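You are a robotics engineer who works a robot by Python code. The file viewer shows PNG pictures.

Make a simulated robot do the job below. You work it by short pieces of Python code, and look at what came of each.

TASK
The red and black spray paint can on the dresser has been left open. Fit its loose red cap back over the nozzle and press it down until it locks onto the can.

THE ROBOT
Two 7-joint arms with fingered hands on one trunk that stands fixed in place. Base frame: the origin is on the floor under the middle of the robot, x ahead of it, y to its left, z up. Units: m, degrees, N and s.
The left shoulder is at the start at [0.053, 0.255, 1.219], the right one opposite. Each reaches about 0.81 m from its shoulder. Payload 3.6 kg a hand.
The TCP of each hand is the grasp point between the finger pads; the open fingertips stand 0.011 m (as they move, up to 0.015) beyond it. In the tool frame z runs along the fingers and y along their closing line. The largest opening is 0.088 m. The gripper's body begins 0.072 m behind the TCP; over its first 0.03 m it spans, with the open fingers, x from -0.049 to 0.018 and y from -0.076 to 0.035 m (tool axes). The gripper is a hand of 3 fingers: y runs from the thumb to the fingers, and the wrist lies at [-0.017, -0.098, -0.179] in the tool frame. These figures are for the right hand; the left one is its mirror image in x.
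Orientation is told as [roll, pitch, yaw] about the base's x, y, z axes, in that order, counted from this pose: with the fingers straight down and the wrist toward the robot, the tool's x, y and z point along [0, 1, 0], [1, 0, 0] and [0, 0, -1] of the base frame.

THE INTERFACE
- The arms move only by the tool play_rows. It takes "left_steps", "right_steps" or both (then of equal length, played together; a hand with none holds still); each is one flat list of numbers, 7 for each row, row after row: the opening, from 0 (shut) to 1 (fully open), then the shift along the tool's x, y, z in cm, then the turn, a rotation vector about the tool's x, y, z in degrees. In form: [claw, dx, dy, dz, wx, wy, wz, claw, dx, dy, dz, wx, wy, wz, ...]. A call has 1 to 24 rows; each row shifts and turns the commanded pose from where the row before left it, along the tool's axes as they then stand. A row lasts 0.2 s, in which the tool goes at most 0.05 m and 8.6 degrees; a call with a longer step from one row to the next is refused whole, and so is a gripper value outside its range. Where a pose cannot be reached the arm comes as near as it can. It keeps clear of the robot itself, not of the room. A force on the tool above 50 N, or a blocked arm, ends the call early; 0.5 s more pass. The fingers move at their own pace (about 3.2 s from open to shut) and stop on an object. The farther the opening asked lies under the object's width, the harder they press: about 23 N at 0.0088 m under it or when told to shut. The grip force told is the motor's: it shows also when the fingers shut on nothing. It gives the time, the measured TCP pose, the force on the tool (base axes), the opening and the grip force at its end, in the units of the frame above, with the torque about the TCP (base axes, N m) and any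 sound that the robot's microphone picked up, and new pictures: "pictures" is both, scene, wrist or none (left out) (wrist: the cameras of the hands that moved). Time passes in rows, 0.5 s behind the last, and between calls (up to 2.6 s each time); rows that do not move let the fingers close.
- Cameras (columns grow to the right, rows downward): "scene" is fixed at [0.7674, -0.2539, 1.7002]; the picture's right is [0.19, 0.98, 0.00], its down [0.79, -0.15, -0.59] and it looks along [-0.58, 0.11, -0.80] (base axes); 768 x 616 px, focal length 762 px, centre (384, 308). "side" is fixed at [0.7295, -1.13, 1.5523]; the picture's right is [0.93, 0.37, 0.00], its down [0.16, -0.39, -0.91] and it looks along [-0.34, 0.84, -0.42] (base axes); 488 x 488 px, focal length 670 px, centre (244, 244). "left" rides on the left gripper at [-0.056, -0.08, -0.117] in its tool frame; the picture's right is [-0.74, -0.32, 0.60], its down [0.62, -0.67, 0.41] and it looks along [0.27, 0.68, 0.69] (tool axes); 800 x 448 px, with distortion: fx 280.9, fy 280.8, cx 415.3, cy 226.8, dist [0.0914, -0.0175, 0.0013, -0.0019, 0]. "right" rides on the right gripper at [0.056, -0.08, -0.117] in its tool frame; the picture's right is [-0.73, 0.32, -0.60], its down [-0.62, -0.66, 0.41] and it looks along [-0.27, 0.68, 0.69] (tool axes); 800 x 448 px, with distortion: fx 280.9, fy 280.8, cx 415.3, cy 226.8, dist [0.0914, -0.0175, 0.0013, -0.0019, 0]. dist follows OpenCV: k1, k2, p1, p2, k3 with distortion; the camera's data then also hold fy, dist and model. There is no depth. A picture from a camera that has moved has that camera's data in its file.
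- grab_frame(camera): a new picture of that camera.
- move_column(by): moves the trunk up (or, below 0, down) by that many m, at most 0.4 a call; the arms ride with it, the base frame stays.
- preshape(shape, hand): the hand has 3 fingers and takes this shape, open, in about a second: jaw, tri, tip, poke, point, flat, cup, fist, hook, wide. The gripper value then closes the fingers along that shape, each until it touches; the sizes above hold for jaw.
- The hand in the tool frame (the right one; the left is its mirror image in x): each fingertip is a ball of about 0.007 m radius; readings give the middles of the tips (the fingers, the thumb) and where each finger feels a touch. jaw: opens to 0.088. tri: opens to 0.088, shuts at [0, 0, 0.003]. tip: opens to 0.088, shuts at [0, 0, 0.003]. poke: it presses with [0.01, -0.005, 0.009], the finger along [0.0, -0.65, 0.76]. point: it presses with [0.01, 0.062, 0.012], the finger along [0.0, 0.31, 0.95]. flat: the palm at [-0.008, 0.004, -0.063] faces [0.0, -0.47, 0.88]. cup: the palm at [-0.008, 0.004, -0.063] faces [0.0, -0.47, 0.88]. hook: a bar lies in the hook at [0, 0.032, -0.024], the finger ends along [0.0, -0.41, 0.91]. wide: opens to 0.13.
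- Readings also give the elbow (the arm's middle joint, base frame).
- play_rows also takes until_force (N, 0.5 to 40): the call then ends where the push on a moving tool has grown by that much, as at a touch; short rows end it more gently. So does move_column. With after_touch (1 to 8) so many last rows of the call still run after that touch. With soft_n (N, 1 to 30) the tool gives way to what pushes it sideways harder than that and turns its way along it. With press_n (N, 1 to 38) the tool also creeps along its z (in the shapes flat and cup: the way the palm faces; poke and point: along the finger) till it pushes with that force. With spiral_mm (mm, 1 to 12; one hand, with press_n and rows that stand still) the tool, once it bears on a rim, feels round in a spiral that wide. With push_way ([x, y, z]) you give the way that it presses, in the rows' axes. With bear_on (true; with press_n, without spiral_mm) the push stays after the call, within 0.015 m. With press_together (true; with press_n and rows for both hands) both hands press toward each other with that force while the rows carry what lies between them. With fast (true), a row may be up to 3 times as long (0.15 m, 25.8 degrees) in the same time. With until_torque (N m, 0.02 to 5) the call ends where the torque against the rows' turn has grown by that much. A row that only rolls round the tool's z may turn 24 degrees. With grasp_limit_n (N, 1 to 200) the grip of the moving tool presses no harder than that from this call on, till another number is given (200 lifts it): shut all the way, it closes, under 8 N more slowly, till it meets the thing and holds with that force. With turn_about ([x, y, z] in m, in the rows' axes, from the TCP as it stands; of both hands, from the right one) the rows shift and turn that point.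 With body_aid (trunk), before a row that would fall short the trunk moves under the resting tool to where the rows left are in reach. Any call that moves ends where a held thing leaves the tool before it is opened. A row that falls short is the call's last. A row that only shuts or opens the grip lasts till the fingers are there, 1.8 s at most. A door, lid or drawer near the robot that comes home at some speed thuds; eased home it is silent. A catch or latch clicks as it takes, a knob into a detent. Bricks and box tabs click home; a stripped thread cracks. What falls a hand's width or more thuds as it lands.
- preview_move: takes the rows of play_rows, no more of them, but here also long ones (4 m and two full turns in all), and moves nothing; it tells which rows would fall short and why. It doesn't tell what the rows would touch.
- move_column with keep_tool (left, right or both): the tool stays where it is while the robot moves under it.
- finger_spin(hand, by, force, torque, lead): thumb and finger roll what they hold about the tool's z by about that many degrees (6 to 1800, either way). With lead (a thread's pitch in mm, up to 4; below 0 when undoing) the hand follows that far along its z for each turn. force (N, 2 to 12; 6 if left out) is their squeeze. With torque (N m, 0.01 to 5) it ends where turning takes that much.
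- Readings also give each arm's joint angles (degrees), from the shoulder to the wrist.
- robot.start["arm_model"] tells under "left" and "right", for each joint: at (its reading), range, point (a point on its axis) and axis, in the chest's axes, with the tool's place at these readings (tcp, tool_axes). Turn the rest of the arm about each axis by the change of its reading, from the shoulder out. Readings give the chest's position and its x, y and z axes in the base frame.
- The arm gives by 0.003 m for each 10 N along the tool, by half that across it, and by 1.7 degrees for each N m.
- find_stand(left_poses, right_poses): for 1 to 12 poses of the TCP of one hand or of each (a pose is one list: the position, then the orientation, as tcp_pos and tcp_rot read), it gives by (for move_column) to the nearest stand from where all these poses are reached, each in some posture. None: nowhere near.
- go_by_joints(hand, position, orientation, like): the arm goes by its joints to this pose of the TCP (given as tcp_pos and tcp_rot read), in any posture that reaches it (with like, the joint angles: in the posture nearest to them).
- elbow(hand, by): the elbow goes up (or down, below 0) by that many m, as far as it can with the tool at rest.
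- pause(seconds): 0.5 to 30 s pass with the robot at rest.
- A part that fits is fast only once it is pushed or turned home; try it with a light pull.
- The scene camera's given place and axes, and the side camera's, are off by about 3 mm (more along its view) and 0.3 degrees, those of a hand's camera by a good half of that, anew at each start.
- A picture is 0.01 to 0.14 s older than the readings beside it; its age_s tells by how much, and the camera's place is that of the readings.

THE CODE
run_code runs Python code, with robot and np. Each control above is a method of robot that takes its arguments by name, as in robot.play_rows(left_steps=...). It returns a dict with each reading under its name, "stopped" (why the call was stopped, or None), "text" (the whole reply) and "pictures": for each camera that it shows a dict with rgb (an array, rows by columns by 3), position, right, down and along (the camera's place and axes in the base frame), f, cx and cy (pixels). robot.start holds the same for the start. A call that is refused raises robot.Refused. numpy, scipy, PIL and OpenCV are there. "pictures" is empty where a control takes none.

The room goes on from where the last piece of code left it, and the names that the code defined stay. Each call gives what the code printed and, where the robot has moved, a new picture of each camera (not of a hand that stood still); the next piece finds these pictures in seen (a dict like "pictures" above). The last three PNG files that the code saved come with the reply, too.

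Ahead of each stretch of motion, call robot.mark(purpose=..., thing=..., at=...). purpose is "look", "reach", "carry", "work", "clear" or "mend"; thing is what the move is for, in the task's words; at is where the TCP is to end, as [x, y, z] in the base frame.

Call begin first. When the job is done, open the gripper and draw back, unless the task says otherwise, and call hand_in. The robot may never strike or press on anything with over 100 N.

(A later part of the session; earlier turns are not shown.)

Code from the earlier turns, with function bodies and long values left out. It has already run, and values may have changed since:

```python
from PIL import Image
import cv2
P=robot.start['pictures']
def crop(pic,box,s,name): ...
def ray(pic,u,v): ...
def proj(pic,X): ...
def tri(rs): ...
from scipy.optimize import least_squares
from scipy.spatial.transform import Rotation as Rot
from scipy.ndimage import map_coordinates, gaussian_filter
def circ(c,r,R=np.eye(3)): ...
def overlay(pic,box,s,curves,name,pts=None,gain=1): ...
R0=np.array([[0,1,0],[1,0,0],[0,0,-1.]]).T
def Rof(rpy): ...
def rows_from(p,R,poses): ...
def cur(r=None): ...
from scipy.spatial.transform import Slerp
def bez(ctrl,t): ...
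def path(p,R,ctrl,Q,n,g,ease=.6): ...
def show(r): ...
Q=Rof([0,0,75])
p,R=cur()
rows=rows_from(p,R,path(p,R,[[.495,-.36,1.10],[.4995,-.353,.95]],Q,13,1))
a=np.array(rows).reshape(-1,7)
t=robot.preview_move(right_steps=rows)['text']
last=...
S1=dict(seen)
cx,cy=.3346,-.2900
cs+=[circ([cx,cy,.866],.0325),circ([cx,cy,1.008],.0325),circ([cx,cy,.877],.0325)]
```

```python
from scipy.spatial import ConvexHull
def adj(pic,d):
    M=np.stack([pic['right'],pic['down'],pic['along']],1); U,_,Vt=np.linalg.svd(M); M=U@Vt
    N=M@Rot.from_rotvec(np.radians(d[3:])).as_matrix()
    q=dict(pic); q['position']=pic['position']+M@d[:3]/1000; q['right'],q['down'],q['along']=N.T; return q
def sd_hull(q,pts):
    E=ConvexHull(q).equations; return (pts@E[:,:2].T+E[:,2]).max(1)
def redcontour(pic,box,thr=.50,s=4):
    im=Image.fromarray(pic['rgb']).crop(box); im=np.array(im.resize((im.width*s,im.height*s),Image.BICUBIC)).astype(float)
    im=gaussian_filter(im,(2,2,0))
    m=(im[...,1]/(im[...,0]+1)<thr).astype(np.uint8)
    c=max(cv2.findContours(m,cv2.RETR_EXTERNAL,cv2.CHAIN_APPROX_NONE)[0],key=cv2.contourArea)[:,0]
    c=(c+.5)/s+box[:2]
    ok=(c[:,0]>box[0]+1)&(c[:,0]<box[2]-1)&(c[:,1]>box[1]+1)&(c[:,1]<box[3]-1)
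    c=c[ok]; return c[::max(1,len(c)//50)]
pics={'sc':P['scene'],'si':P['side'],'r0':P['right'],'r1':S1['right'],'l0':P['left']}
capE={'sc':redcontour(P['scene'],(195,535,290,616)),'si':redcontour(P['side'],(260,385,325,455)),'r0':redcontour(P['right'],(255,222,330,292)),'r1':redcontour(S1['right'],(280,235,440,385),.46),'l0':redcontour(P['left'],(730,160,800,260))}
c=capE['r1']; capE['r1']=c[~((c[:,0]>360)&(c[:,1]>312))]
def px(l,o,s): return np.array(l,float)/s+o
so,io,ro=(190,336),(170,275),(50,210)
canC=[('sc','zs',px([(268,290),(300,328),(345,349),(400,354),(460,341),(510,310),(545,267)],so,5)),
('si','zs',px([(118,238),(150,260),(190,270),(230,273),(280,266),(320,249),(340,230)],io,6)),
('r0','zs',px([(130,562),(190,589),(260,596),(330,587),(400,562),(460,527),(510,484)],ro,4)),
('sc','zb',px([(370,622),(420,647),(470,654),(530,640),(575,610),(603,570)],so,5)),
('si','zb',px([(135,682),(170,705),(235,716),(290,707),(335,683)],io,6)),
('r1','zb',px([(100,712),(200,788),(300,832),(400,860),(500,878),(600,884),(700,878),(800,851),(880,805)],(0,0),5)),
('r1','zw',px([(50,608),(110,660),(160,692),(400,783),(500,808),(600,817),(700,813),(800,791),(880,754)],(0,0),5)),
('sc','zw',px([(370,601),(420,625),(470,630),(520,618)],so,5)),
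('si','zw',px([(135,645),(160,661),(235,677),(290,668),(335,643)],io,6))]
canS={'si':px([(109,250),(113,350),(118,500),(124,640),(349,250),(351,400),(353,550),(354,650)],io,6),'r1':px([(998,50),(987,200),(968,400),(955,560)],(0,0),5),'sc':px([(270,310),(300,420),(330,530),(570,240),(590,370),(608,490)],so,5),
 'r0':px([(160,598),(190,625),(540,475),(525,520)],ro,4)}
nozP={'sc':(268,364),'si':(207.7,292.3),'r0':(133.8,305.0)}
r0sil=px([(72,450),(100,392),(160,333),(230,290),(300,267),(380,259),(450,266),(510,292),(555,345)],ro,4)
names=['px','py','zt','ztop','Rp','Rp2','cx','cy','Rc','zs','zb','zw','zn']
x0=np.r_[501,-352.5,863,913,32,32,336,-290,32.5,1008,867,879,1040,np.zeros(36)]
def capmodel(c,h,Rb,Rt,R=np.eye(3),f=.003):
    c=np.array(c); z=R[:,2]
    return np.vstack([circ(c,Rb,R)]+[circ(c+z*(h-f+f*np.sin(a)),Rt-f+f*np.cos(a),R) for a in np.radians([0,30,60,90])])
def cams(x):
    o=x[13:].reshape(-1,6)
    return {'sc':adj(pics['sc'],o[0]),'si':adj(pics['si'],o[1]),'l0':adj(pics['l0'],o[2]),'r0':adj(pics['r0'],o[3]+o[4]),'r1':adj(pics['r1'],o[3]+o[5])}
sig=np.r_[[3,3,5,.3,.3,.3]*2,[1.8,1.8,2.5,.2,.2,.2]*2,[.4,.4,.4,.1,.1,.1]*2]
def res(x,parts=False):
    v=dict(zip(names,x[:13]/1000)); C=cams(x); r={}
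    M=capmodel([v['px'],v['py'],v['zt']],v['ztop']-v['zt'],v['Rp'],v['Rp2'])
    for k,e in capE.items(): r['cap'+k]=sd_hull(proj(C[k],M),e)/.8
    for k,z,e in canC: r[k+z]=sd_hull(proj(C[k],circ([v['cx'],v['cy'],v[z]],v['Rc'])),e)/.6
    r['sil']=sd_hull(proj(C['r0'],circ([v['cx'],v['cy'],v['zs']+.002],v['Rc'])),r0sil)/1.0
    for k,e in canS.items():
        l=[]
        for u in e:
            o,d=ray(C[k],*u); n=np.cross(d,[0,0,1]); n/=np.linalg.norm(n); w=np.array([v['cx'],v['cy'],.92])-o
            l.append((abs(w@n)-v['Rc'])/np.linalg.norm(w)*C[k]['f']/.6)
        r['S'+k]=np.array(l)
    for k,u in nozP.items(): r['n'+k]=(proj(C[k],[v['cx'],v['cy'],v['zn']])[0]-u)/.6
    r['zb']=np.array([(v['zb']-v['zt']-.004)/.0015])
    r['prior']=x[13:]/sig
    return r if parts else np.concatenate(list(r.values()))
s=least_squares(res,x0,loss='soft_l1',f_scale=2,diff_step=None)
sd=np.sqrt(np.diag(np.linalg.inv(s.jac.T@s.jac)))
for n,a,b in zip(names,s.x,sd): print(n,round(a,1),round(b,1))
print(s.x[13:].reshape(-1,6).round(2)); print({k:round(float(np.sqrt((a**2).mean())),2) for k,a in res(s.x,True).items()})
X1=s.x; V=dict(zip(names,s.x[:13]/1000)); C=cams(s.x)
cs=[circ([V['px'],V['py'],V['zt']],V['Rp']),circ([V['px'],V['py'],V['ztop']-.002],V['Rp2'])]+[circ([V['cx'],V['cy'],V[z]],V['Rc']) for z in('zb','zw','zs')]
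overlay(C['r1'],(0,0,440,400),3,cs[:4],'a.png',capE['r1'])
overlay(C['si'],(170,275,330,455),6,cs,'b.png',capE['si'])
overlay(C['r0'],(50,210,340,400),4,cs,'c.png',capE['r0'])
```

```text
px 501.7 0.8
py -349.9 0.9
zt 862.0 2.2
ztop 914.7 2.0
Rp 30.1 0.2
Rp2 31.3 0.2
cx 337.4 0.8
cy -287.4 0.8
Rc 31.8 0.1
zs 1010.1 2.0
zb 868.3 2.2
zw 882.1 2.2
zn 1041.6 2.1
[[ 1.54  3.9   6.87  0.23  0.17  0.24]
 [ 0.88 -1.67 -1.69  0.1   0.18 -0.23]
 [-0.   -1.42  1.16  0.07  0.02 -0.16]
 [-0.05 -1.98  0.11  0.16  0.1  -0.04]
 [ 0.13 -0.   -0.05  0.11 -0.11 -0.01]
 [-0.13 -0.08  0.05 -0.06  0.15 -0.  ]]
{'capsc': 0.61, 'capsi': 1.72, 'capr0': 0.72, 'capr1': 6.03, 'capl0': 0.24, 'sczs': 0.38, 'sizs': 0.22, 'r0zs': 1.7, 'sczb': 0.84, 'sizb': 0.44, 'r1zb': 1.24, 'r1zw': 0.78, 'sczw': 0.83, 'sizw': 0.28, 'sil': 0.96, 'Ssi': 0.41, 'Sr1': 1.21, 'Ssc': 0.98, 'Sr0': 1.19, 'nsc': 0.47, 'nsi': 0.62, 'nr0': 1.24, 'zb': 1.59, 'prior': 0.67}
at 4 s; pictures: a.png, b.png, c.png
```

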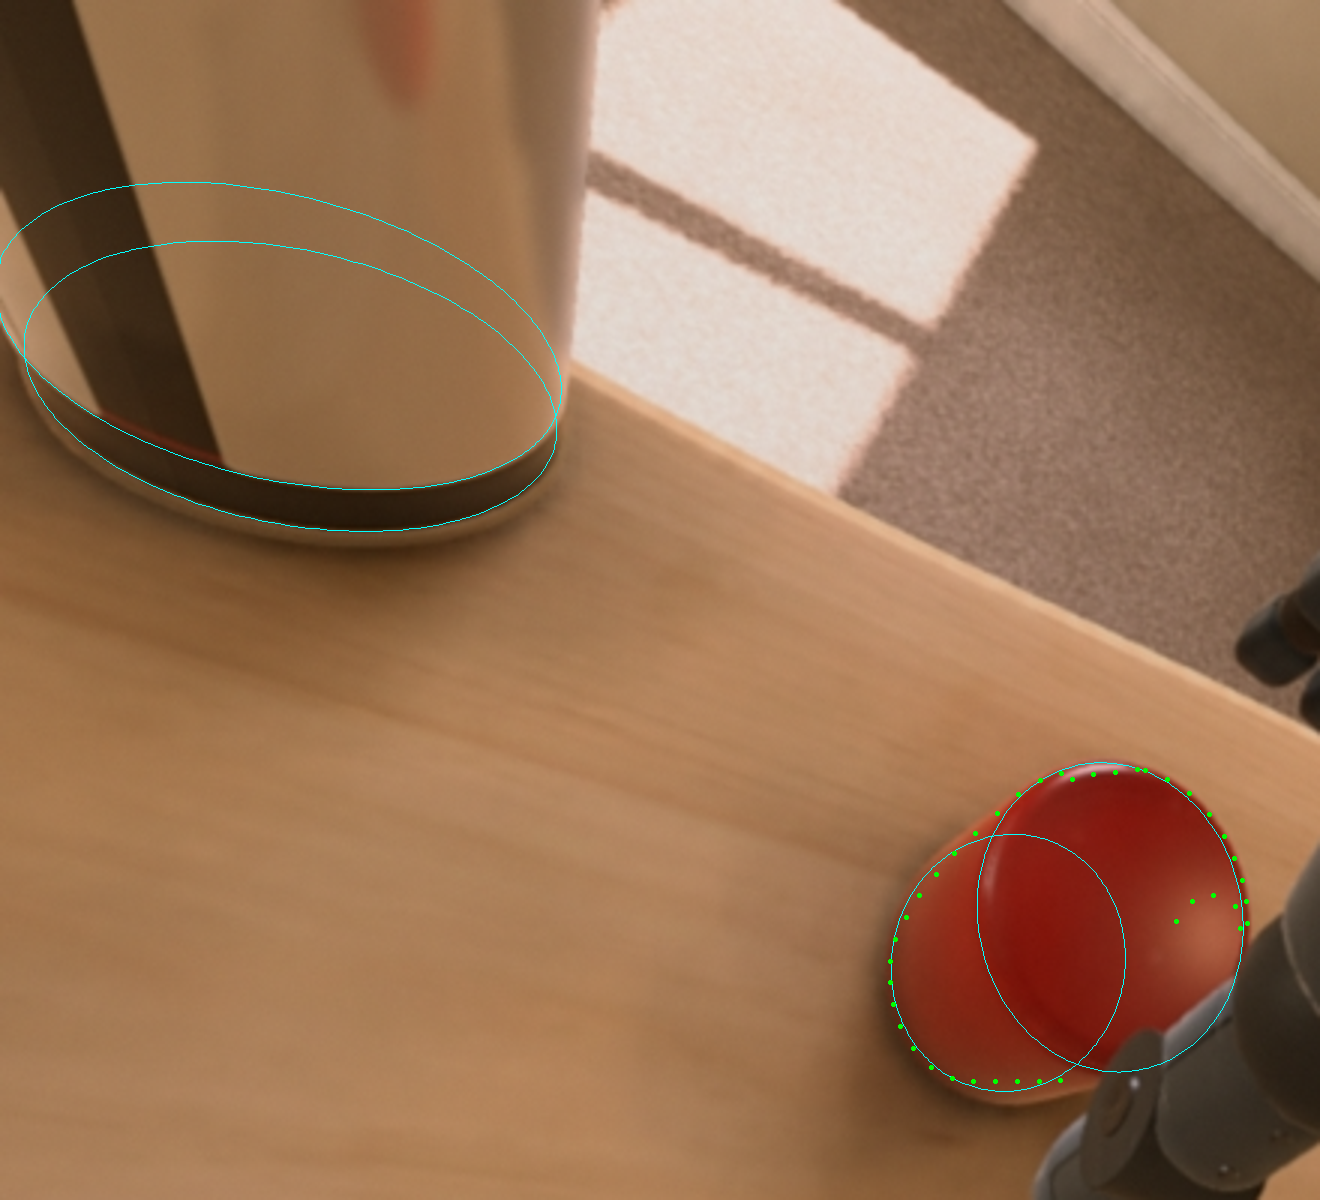

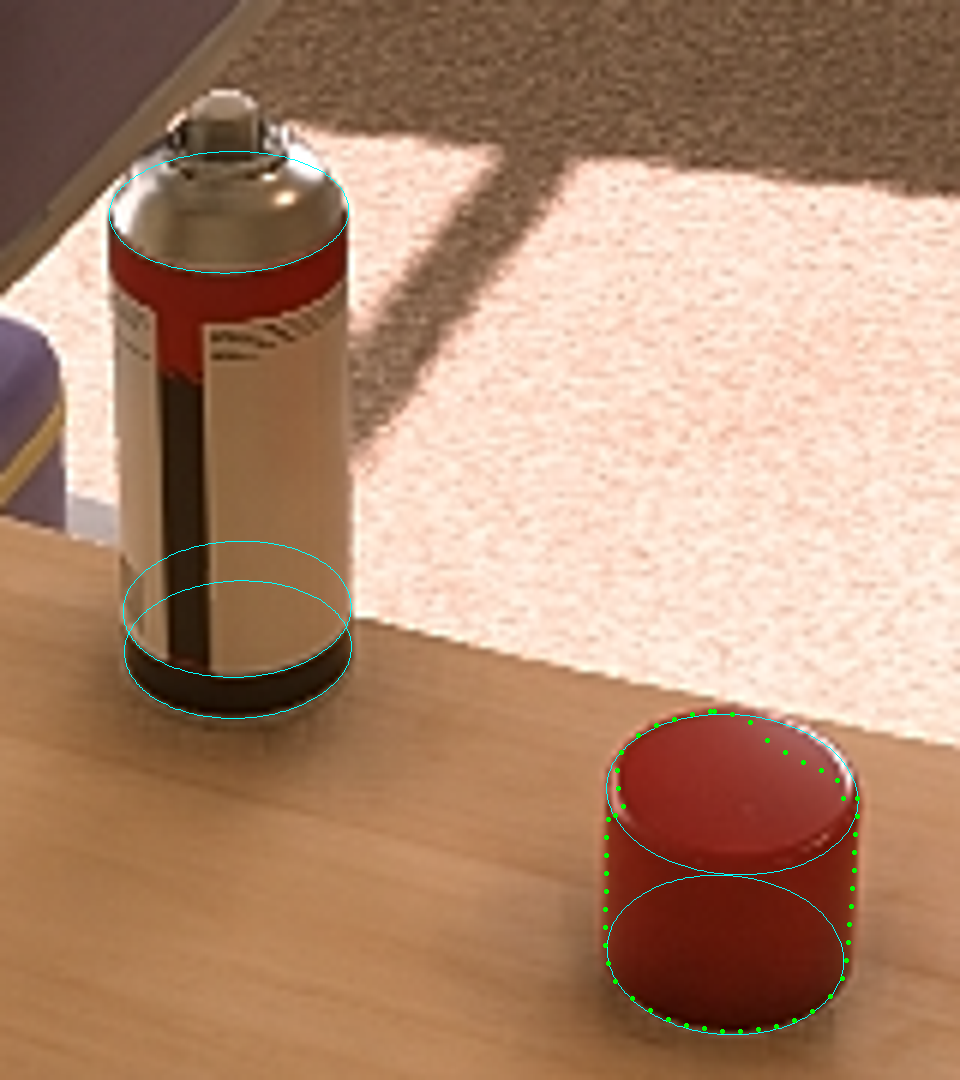

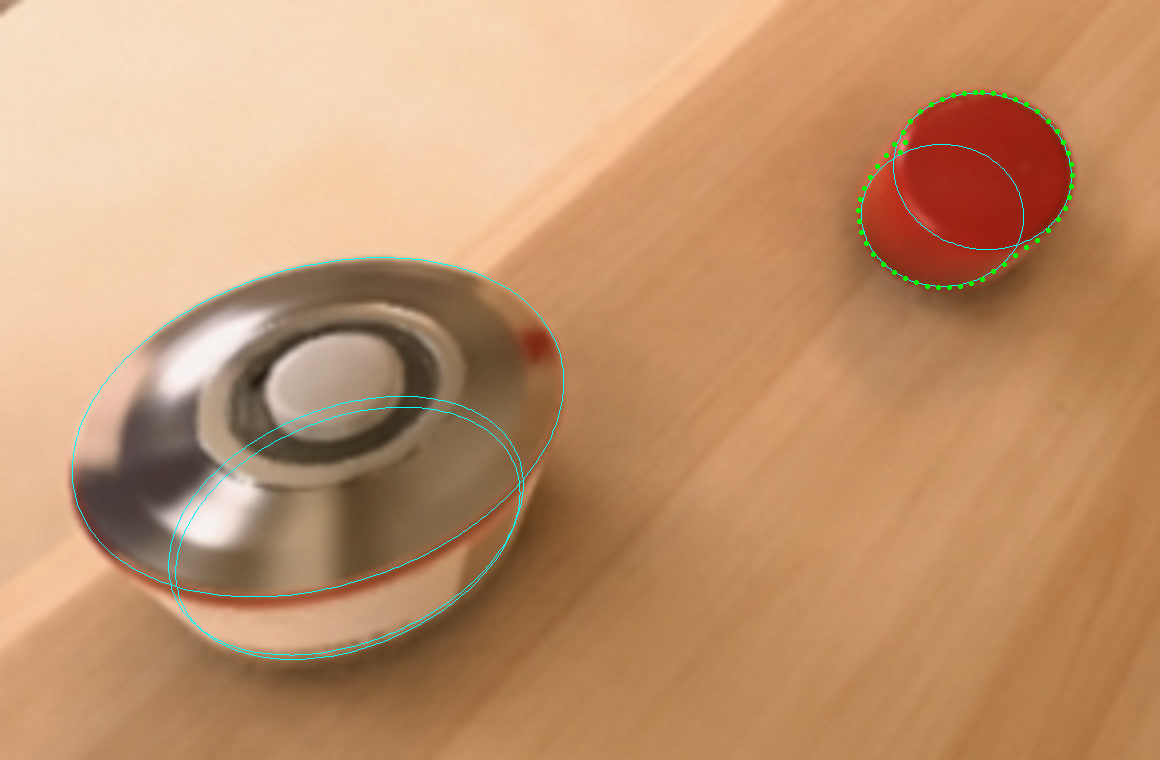

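```python
capE['r1']=px([(530,108),(600,120),(670,153),(740,215),(790,300),(815,390),(819,450),(450,122),(380,163),(300,218),(220,274),(160,338),(115,420),(94,510),(100,600),(135,685),(195,750),(270,789),(350,799),(420,788),(490,769)],(280,235),6)
capE['si']=px([(604,800),(602,880),(601,950),(615,985),(660,1017),(730,1030),(790,1021),(835,995),(853,950),(857,870),(860,800),(620,745),(660,718),(725,706),(790,717),(835,745)],io,6)
s=least_squares(res,X1,loss='soft_l1',f_scale=2)
sd=np.sqrt(np.diag(np.linalg.inv(s.jac.T@s.jac)))
for n,a,b in zip(names,s.x,sd): print(n,round(a,1),round(b,1))
print(s.x[13:].reshape(-1,6).round(2)); print({k:round(float(np.sqrt((a**2).mean())),2) for k,a in res(s.x,True).items()})
X1=s.x; V=dict(zip(names,s.x[:13]/1000)); C=cams(s.x)
```

```text
px 500.7 0.8
py -350.4 0.9
zt 865.4 2.2
ztop 917.7 2.0
Rp 30.9 0.2
Rp2 31.3 0.2
cx 337.7 0.8
cy -287.9 0.7
Rc 31.6 0.1
zs 1010.8 1.9
zb 869.7 2.2
zw 883.2 2.1
zn 1042.2 2.0
[[-1.200e+00  1.950e+00  1.146e+01  8.000e-02  2.800e-01  3.100e-01]
 [ 1.220e+00 -1.200e+00  5.060e+00  9.000e-02  1.700e-01 -9.000e-02]
 [-1.600e-01 -1.710e+00 -5.600e-01  1.300e-01 -2.000e-02 -1.400e-01]
 [ 2.800e-01 -1.390e+00  1.290e+00  3.300e-01 -1.000e-02 -1.000e-02]
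 [ 2.100e-01 -8.000e-02 -1.700e-01 -4.000e-02 -6.000e-02  2.000e-02]
 [-1.900e-01  2.000e-02  2.000e-01  1.200e-01  5.000e-02 -2.000e-02]]
{'capsc': 0.82, 'capsi': 0.44, 'capr0': 0.61, 'capr1': 0.99, 'capl0': 0.17, 'sczs': 0.75, 'sizs': 0.25, 'r0zs': 1.39, 'sczb': 0.78, 'sizb': 0.47, 'r1zb': 1.06, 'r1zw': 0.86, 'sczw': 0.55, 'sizw': 0.28, 'sil': 0.98, 'Ssi': 0.34, 'Sr1': 1.55, 'Ssc': 0.97, 'Sr0': 1.25, 'nsc': 0.56, 'nsi': 0.26, 'nr0': 1.23, 'zb': 0.2, 'prior': 0.72}
at 4 s; pictures: none, as the robot has not moved
```

```python
pc=np.array([.4995,-.353,.95]) # commanded pose
p,R=cur()
tgt=np.array([.5008,-.3507,.895])
p0=(p+pc)/2
ps=path(p0,Q,[[tgt[0],tgt[1],.925],tgt],Q,4,1)
rows=rows_from(p0,Q,ps)+[0.55,0,0,0,0,0,0]
robot.mark(purpose='reach',thing='red cap',at=tgt.tolist())
last=robot.play_rows(right_steps=rows); show(last)
```

```text
stopped None
clock 5.0
right_tcp_pos [0.4984, -0.3514, 0.9086]
right_tcp_rot [-0.1, 0.4, 75.0]
right_force [-0.1, -0.4, 0.0]
right_torque [0.01, 0.02, 0.0]
right_grip_width 0.0875
right_gripper_force 0.2
right_shape jaw
right_fingertips [[0.0095, 0.0508, 0.003], [-0.0099, 0.0511, 0.0032], [0.0003, -0.0519, 0.0011]]
right_joint angles [-66.3, 129.0, 31.9, 81.7, 163.0, -41.4, -95.1]
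right_elbow [0.2619, -0.4872, 1.2653]
right hand out of reach, approached as far as the arm can row 4 (row 4: joint 1, 5 at its end (1 is at the shoulder); short by 0.012 m and 0.0 degrees)
right joints allow a turn about the tool's z of [60.0, 0.0]
at 5 s; pictures: scene, right, side
```

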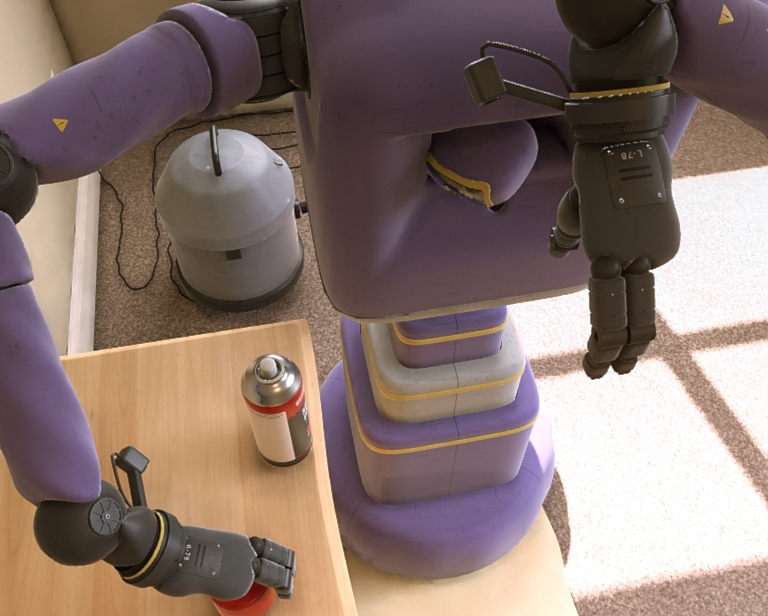

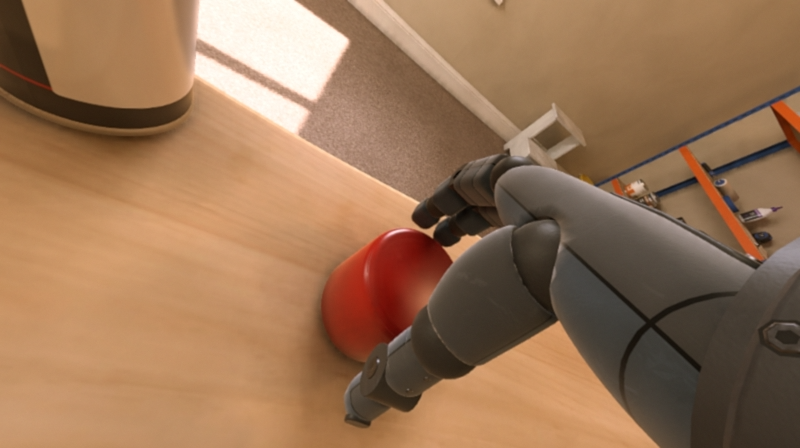

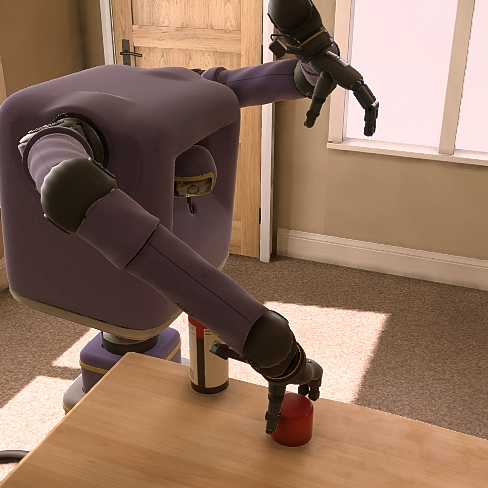

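```python
S2=dict(seen); L2=last
am=robot.start['arm_model']['right']
def fk(q,r=None):
    r=r or last
    Rm=np.eye(3); t=np.zeros(3)
    for a,pt,d in zip(am['axis'],am['point'],np.array(q)-am['at']):
        a=np.array(a)/np.linalg.norm(a); Ri=Rot.from_rotvec(a*np.radians(d)).as_matrix(); ti=np.array(pt)-Ri@pt
        t=Rm@ti+t; Rm=Rm@Ri
    Cx=np.array(r['chest axes']).T
    return Cx@(Rm@am['tcp']+t)+r['chest position'],Cx@Rm@np.array(am['tool_axes']).T
print(fk(last['right_joint angles'])[0],last['chest position'])
lo,hi=np.array(am['range']).T
def ik(p,R,q0):
    def f(q):
        a,B=fk(q); m=np.minimum(q-lo,hi-q)
        return np.r_[(a-p)*1000,Rot.from_matrix(B.T@R).as_rotvec(degrees=True)*5,.01*(q-q0),.03*np.maximum(0,25-m)]
    s=least_squares(f,np.clip(q0,lo+.1,hi-.1),bounds=(lo,hi)); return s.x,np.linalg.norm(s.fun[:6])
p,R=cur()
for yaw in (45,55,60,65):
    Q2=Rof([0,0,yaw]); q=np.array(last['right_joint angles'])
    ps=path(p,R,[tgt],Q2,4,1,0)+path(tgt,Q2,[[.5008,-.3507,1.13],[.45,-.33,1.11],[.3375,-.288,1.095]],Q,12,1)+[(1,[.3375,-.288,z],Q) for z in (1.07,1.05,1.03)]
    print(yaw,robot.preview_move(right_steps=rows_from(p,R,ps))['text'].split('\n')[0])
    for i,(g,a,B) in enumerate(ps):
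        q,e=ik(np.array(a),B,q)
        if i in(3,15,18): print('  ',q.round(),round(e,2))
print(robot.preview_move(right_steps=[1,0,0,0,0,0,0])['text'])
```

```text
[ 0.49555405 -0.35125024  0.91108421] [0.0362, -0.0018, 1.2218]
45 every row is in reach
   [-64. 124.  30.  94. 145. -16. -56.] 0.01
   [ -6. 103.  15. 129. 126. -55. -42.] 0.0
   [-16. 103.  12. 130. 119. -46. -45.] 0.0
55 every row is in reach
   [-66. 126.  31.  89. 158. -24. -76.] 0.02
   [-13.  99.  25. 129. 123. -59. -39.] 0.0
   [-22.  99.  20. 130. 116. -49. -42.] 0.0
60 every row is in reach
   [-66. 128.  30.  87. 164. -28. -85.] 0.6
   [-17.  98.  29. 129. 122. -60. -38.] 0.0
   [-25.  98.  23. 130. 115. -51. -42.] 0.0
65 every row is in reach
   [-66. 128.  30.  85. 164. -32. -89.] 5.05
   [-18.  98.  31. 129. 122. -60. -38.] 0.0
   [-26.  97.  25. 130. 115. -51. -41.] 0.0
every row is in reach
right fingertips at the last pose, as now bent (base frame): [[0.503, -0.299, 0.905], [0.522, -0.304, 0.905], [0.486, -0.401, 0.907]]
at 5 s; pictures: scene, side
```

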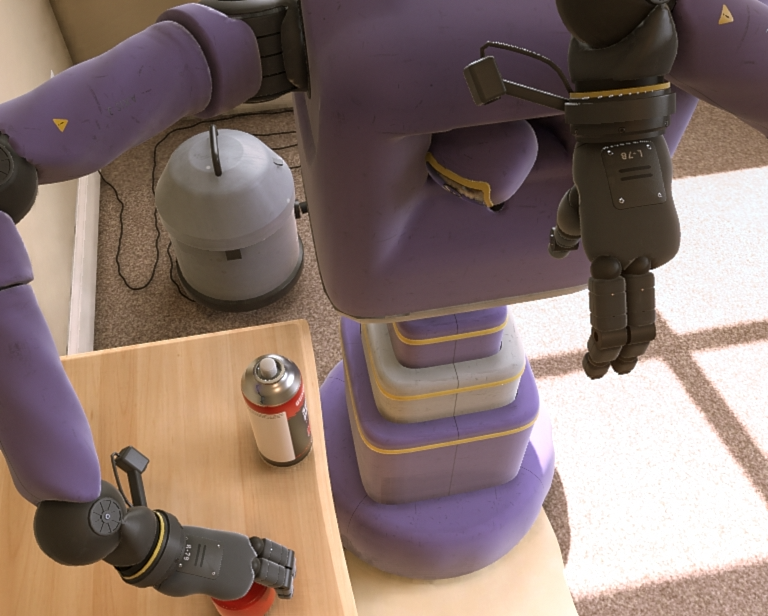

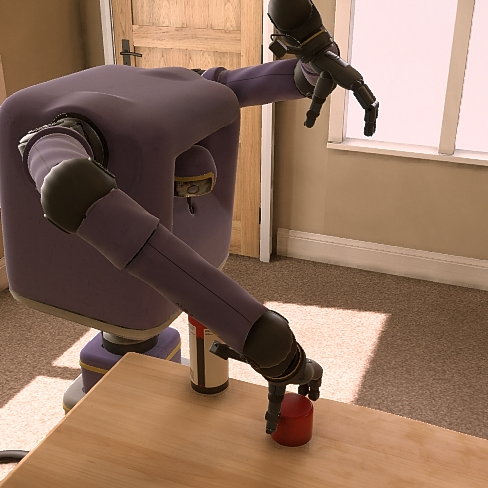

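```python
p,R=cur(); Q2=Rof([0,0,48])
rows=rows_from(p,R,path(p,R,[tgt],Q2,4,.95,0.2))+[0.55,0,0,0,0,0,0]
robot.mark(purpose='reach',thing='red cap',at=tgt.tolist())
last=robot.play_rows(right_steps=rows); print(last['text'])
```

```text
clock: 7.2
left_tcp_pos: [0.4739, -0.0515, 1.2644]
left_tcp_rot: [0.1, 0.1, 0.0]
left_force: [0.5, 0.3, -0.3]
left_torque: [-0.03, -0.01, -0.01]
left_grip_width: 0.0878
left_gripper_force: 0.2
left_shape: jaw
left_fingertips: [[-0.0101, 0.0511, 0.0033], [0.0097, 0.0507, 0.003], [0.0, -0.0512, 0.0013]]
left_joint angles: [106.0, -3.2, -59.1, 83.7, 57.3, -115.7, 72.0]
left_elbow: [0.3552, 0.2115, 1.2953]
right_tcp_pos: [0.5005, -0.3492, 0.8958]
right_tcp_rot: [0.3, -0.2, 48.1]
right_force: [-0.2, 0.1, -0.2]
right_torque: [0.02, 0.0, 0.02]
right_grip_width: 0.0599
right_gripper_force: 22.6
right_shape: jaw
right_fingertips: [[0.0101, 0.0387, 0.0033], [-0.0096, 0.0373, 0.0038], [-0.0005, -0.0359, 0.003]]
right_touch: [[0.0093, 0.0345, 0.004], [-0.0079, 0.0333, 0.004], [-0.0005, -0.0302, 0.0027]]
right_joint angles: [-63.0, 124.6, 28.7, 93.4, 151.5, -18.1, -64.5]
right_elbow: [0.2358, -0.5045, 1.2675]
right joints allow a turn about the tool's z of: [30.0, -10.0]
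trunk travel left (down, up): [-0.362, 0.395]
chest position: [0.0368, -0.0021, 1.2188]
chest axes: [[0.9961, 0.0001, -0.0884], [0.0, 1.0, 0.0014], [0.0884, -0.0014, 0.9961]]
at 7 s; pictures: scene, right, side
```

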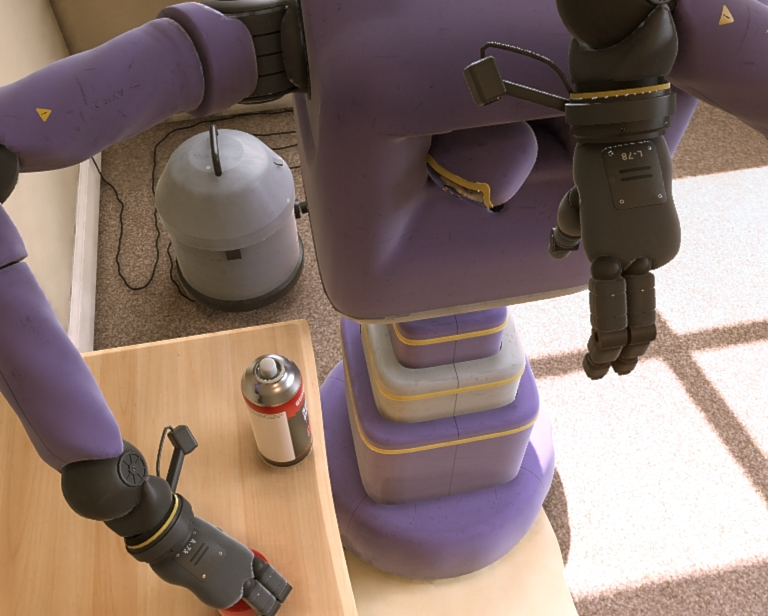

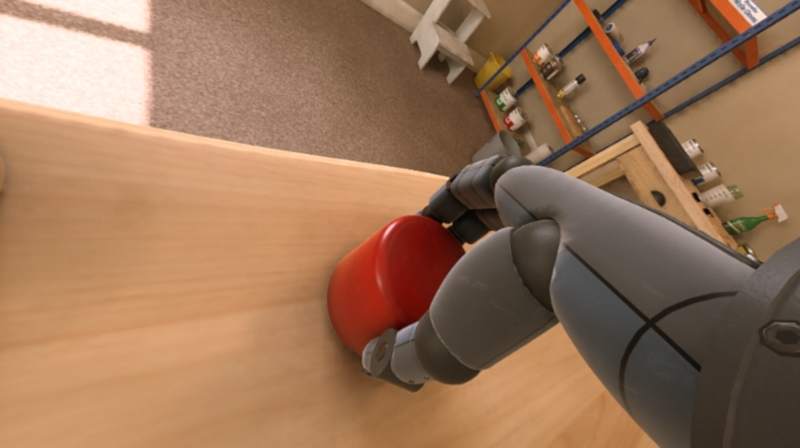

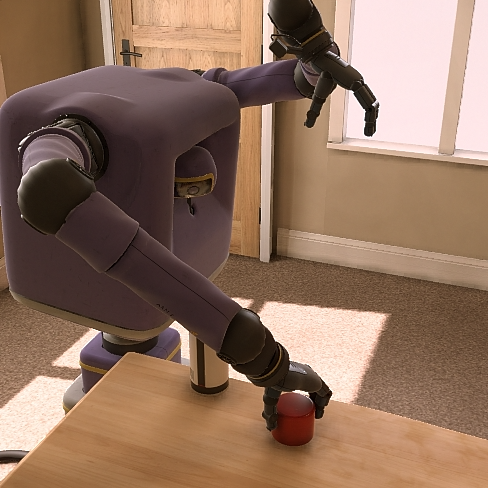

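```python
S3=dict(seen); L3=last
p,R=cur()
off=np.array([.002,.002,0])
hov=np.array([V['cx'],V['cy'],1.085])-Q@off
ps=path(p,R,[[p[0],p[1],1.10],[.41,-.315,1.135],hov],Q,14,.55)
print(np.array([a for g,a,B in ps]).round(3))
rows=rows_from(p,R,ps)
t=robot.preview_move(right_steps=rows)['text']; print(t)
if t.startswith('every'):
    robot.mark(purpose='carry',thing='red cap',at=hov.tolist())
    last=robot.play_rows(right_steps=rows); show(last)
```

```text
[[ 0.5   -0.349  0.918]
 [ 0.498 -0.348  0.947]
 [ 0.494 -0.347  0.98 ]
 [ 0.487 -0.344  1.012]
 [ 0.477 -0.34   1.042]
 [ 0.463 -0.335  1.067]
 [ 0.446 -0.329  1.086]
 [ 0.428 -0.322  1.098]
 [ 0.409 -0.315  1.104]
 [ 0.391 -0.309  1.105]
 [ 0.373 -0.302  1.102]
 [ 0.359 -0.297  1.096]
 [ 0.347 -0.293  1.09 ]
 [ 0.339 -0.29   1.085]]
every row is in reach
right fingertips at the last pose, as now bent (base frame): [[0.34, -0.252, 1.079], [0.359, -0.257, 1.079], [0.332, -0.326, 1.08]]
stopped None
clock 10.4
right_tcp_pos [0.3394, -0.2907, 1.0827]
right_tcp_rot [0.0, 0.0, 75.2]
right_force [0.1, -0.1, -0.3]
right_torque [0.0, 0.0, 0.0]
right_grip_width 0.0596
right_gripper_force 22.9
right_shape jaw
right_fingertips [[0.0101, 0.0387, 0.0033], [-0.0096, 0.0373, 0.0038], [0.0004, -0.0359, 0.0026]]
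right_touch [[0.0088, 0.0343, 0.0035], [-0.0081, 0.0328, 0.0038], [0.0005, -0.0308, 0.0037]]
right_joint angles [-1.3, 108.4, 5.9, 130.0, 130.4, -49.2, -47.0]
right_elbow [0.094, -0.5478, 1.3192]
right joints allow a turn about the tool's z of [40.0, -170.0]
at 10 s; pictures: scene, right, side
```

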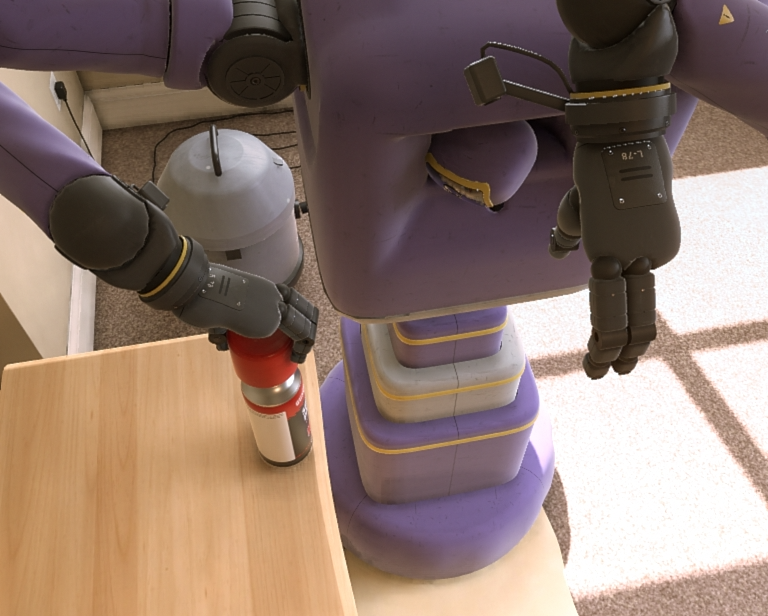

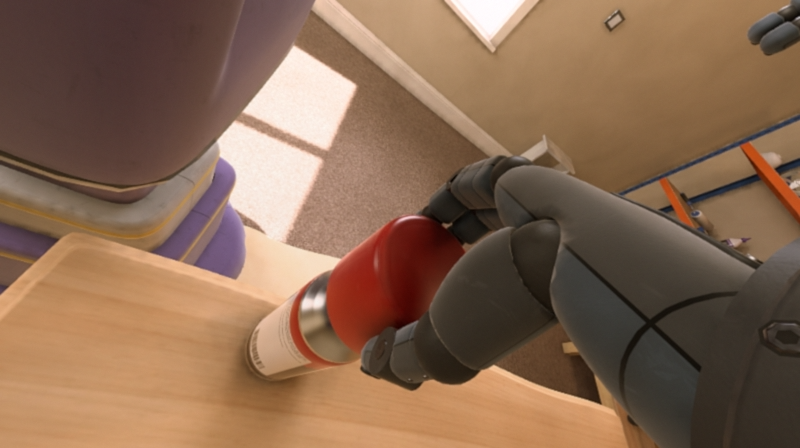

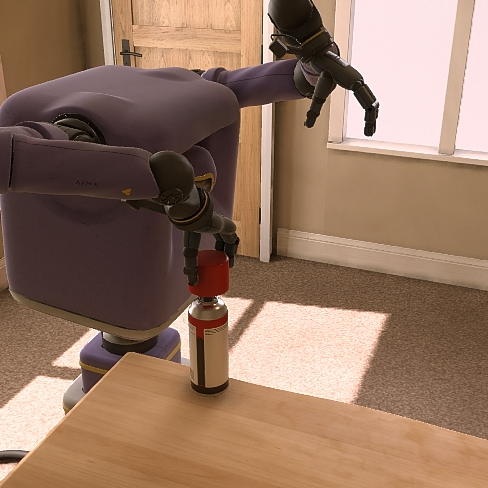

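```python
S4=dict(seen); L4=last
o=X1[13:].reshape(-1,6)
def cset(S): return {'sc':adj(S['scene'],o[0]),'si':adj(S['side'],o[1]),'r':adj(S['right'],o[3])}
C4=cset(S4)
zb=1.0827-(.8958-V['zt'])
cs=[circ([V['cx'],V['cy'],zb],.0312),circ([V['cx'],V['cy'],zb+.050],.0312)]+[circ([V['cx'],V['cy'],V[z]],V['Rc']) for z in('zb','zs')]
def pair(pic,box,s,cs,name,gain=1.2,pts=None):
    a=overlay(pic,box,s,[],None,gain=gain); b=overlay(pic,box,s,cs,None,pts,gain=gain)
    im=Image.new('RGB',(a.width*2,a.height)); im.paste(a,(0,0)); im.paste(b,(a.width,0)); im.save(name)
pair(C4['sc'],(220,320,320,440),8,cs,'a.png')
pair(C4['si'],(175,240,245,340),10,cs,'b.png',1.4)
pair(C4['r'],(235,205,435,395),4,cs,'c.png')
```

```text
at 10 s; pictures: a.png, b.png, c.png
```

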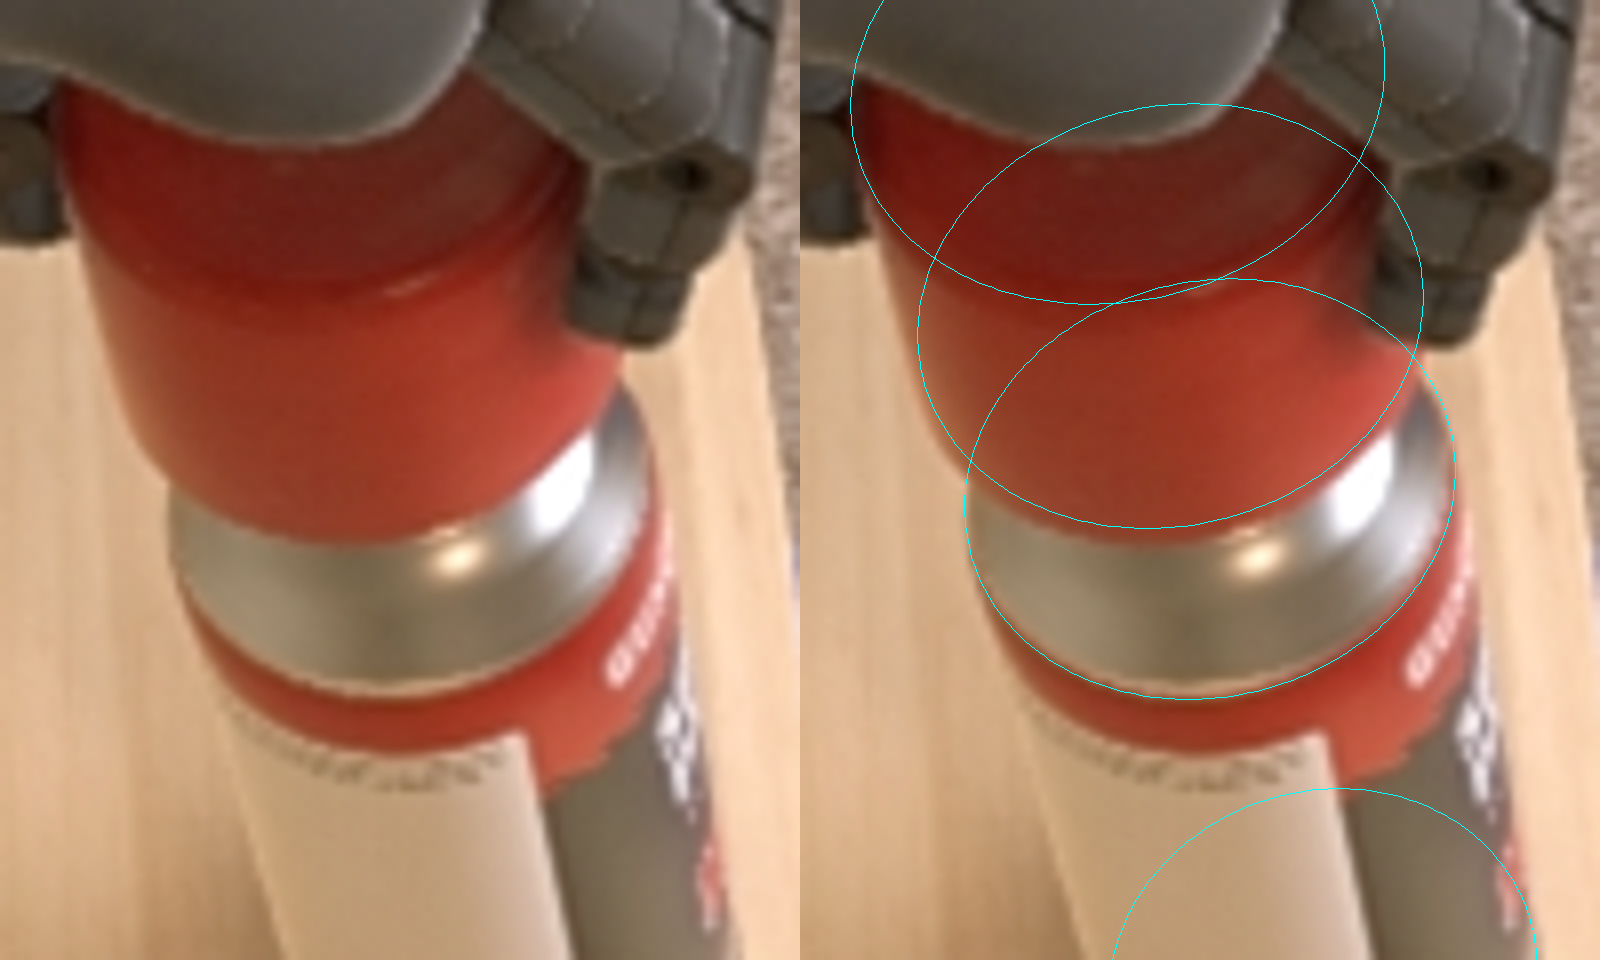

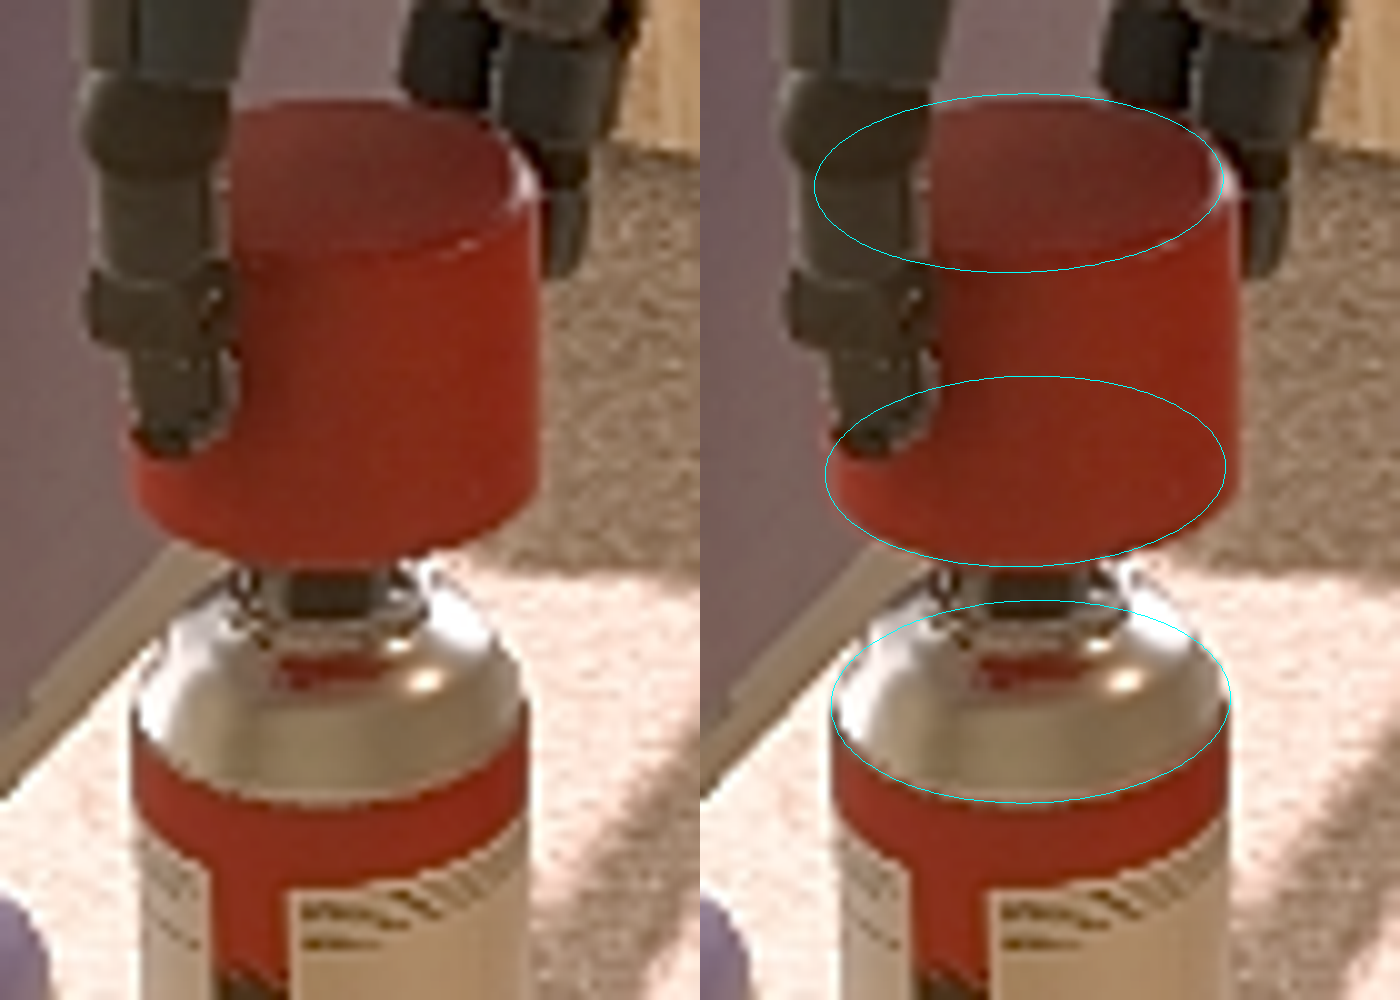

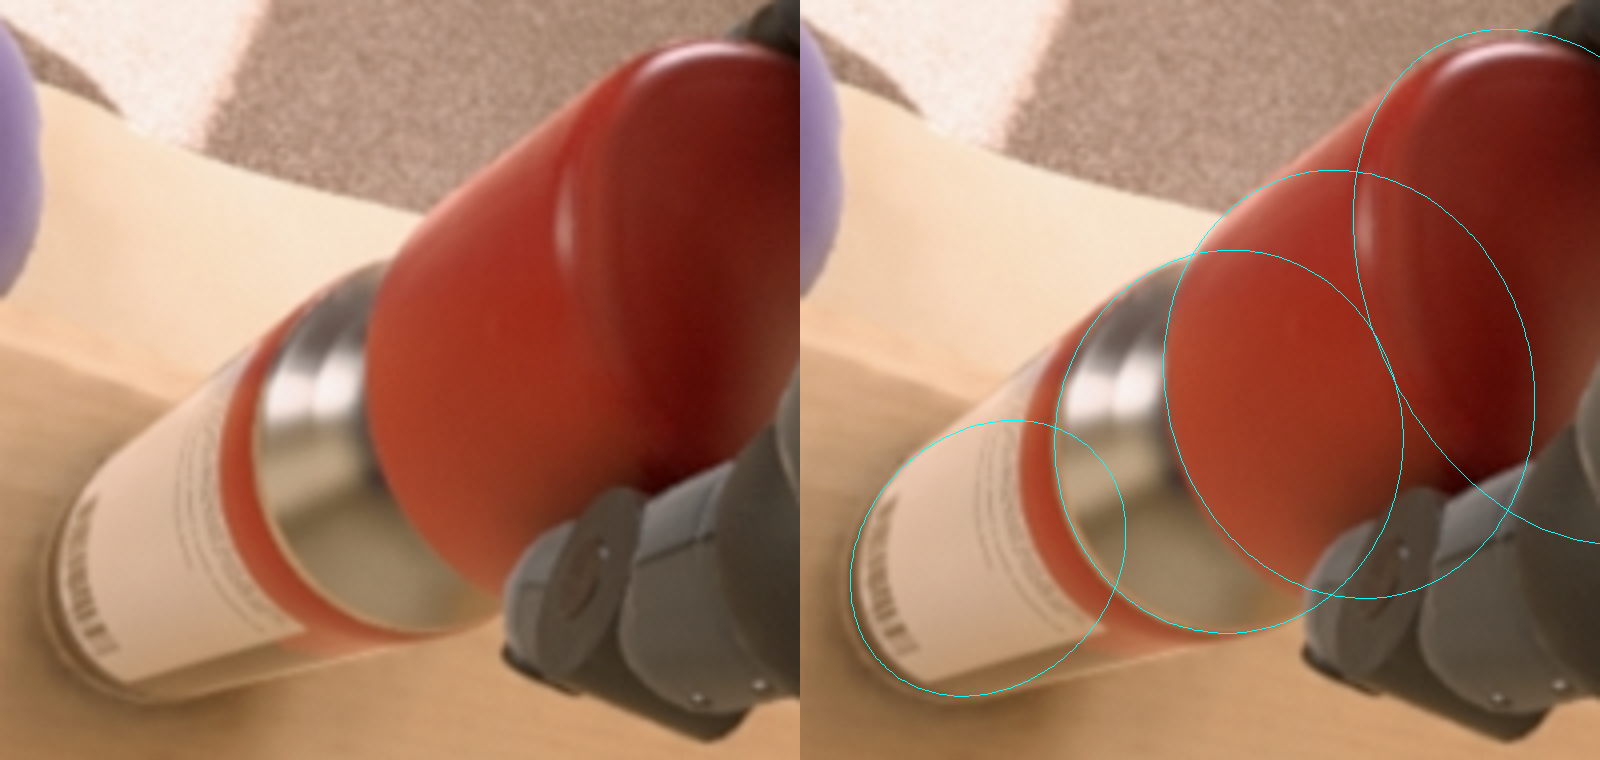

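```python
E={'sc':px([(80,250),(100,335),(125,420),(160,477),(220,517),(290,540),(350,545),(420,535),(490,508),(550,465),(595,420),(620,370)],(220,320),8),
'si':px([(129,470),(145,515),(190,548),(260,567),(340,571),(420,560),(490,535),(530,503),(541,450),(541,380),(540,300),(280,103),(340,99),(400,104)],(175,240),10),
'r':px([(700,39),(650,52),(600,87),(530,138),(460,189),(410,238),(380,290),(367,360),(372,430),(395,495),(435,550),(480,589),(770,46)],(235,205),4)}
for free in (0,1):
    def f(x):
        Rm=Rot.from_rotvec([x[3],x[4],0],degrees=True).as_matrix()
        M=capmodel(x[:3]/1000,x[5]/1000,x[6]/1000,x[7]/1000,Rm)
        return np.r_[np.concatenate([sd_hull(proj(C4[k],M),e)/.5 for k,e in E.items()]),x[3:5]/(3 if free else .01)]
    s=least_squares(f,[338,-288,1051,0.01,0.01,52,31.5,31.5])
    print(s.x.round(2),'offset',(s.x[:2]-[V['cx']*1000,V['cy']*1000]).round(2),np.sqrt((s.fun**2).mean()))
```

```text
[ 339.22 -288.32 1052.48   -0.     -0.     51.05   32.27   31.46] offset [ 1.48 -0.4 ] 0.5656280172908831
[ 3.39130e+02 -2.88530e+02  1.05236e+03 -8.50000e-01  3.80000e-01
  5.11500e+01  3.22100e+01  3.13700e+01] offset [ 1.38 -0.61] 0.5303873223431682
at 10 s; pictures: none, as the robot has not moved
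```

```python
p,R=cur()
def steps(ds,g,Rm=None):
    Rm=Q if Rm is None else Rm
    return [float(v) for d in ds for v in (g,*(Rm.T@np.array(d)/10),0,0,0)]  # base-frame mm
rows=steps([(-1.0,.3,-8),(-.4,.2,-10),(0,0,-10),(0,0,-4),(0,0,-3),(0,0,-2),(0,0,-2),(0,0,-2),(0,0,-2),(0,0,-2),(0,0,-2)],.55)
robot.mark(purpose='carry',thing='red cap',at=[.338,-.290,1.042])
last=robot.play_rows(right_steps=rows,until_force=4,pictures='both'); show(last)
S5=dict(last['pictures']); print(S5.keys())
if 'side' not in S5: S5['side']=robot.grab_frame(camera='side')['pictures']['side']
L5=last; C5=cset(S5)
zb=1.0525+last['right_tcp_pos'][2]-1.0827
cs=[circ([V['cx'],V['cy'],zb],.0322),circ([V['cx'],V['cy'],zb+.049],.0312)]+[circ([V['cx'],V['cy'],V[z]],V['Rc']) for z in('zb','zs')]
pair(C5['sc'],(220,340,320,470),7,cs,'a.png')
pair(C5['si'],(175,260,245,340),10,cs,'b.png',1.4)
pair(C5['r'],(235,205,435,395),4,cs,'c.png')
```

```text
stopped stopped in row 10 (right hand): the force on the tool changed by as much as was asked; the commanded pose now lies on the row's line, as far along as the tool got
clock 13.4
right_tcp_pos [0.3382, -0.2901, 1.044]
right_tcp_rot [0.0, 0.0, 75.2]
right_force [-0.7, 0.2, 0.6]
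right_torque [0.01, -0.01, 0.0]
right_grip_width 0.0596
right_gripper_force 22.8
right_shape jaw
right_fingertips [[0.0101, 0.0387, 0.0033], [-0.0096, 0.0373, 0.0038], [0.0008, -0.0359, 0.0029]]
right_touch [[0.0094, 0.0341, 0.0033], [-0.0085, 0.0332, 0.0032], [0.0009, -0.0302, 0.0031]]
right_joint angles [-7.5, 107.0, 4.8, 130.8, 125.3, -44.2, -47.9]
right_elbow [0.1013, -0.5544, 1.3054]
right joints allow a turn about the tool's z of [30.0, -170.0]
stopped in row 10 (right hand) the force on the tool changed by as much as was asked; the commanded pose now lies on the row's line, as far along as the tool got
dict_keys(['scene', 'right'])
at 13 s; pictures: scene, right, side, a.png, b.png, c.png
```

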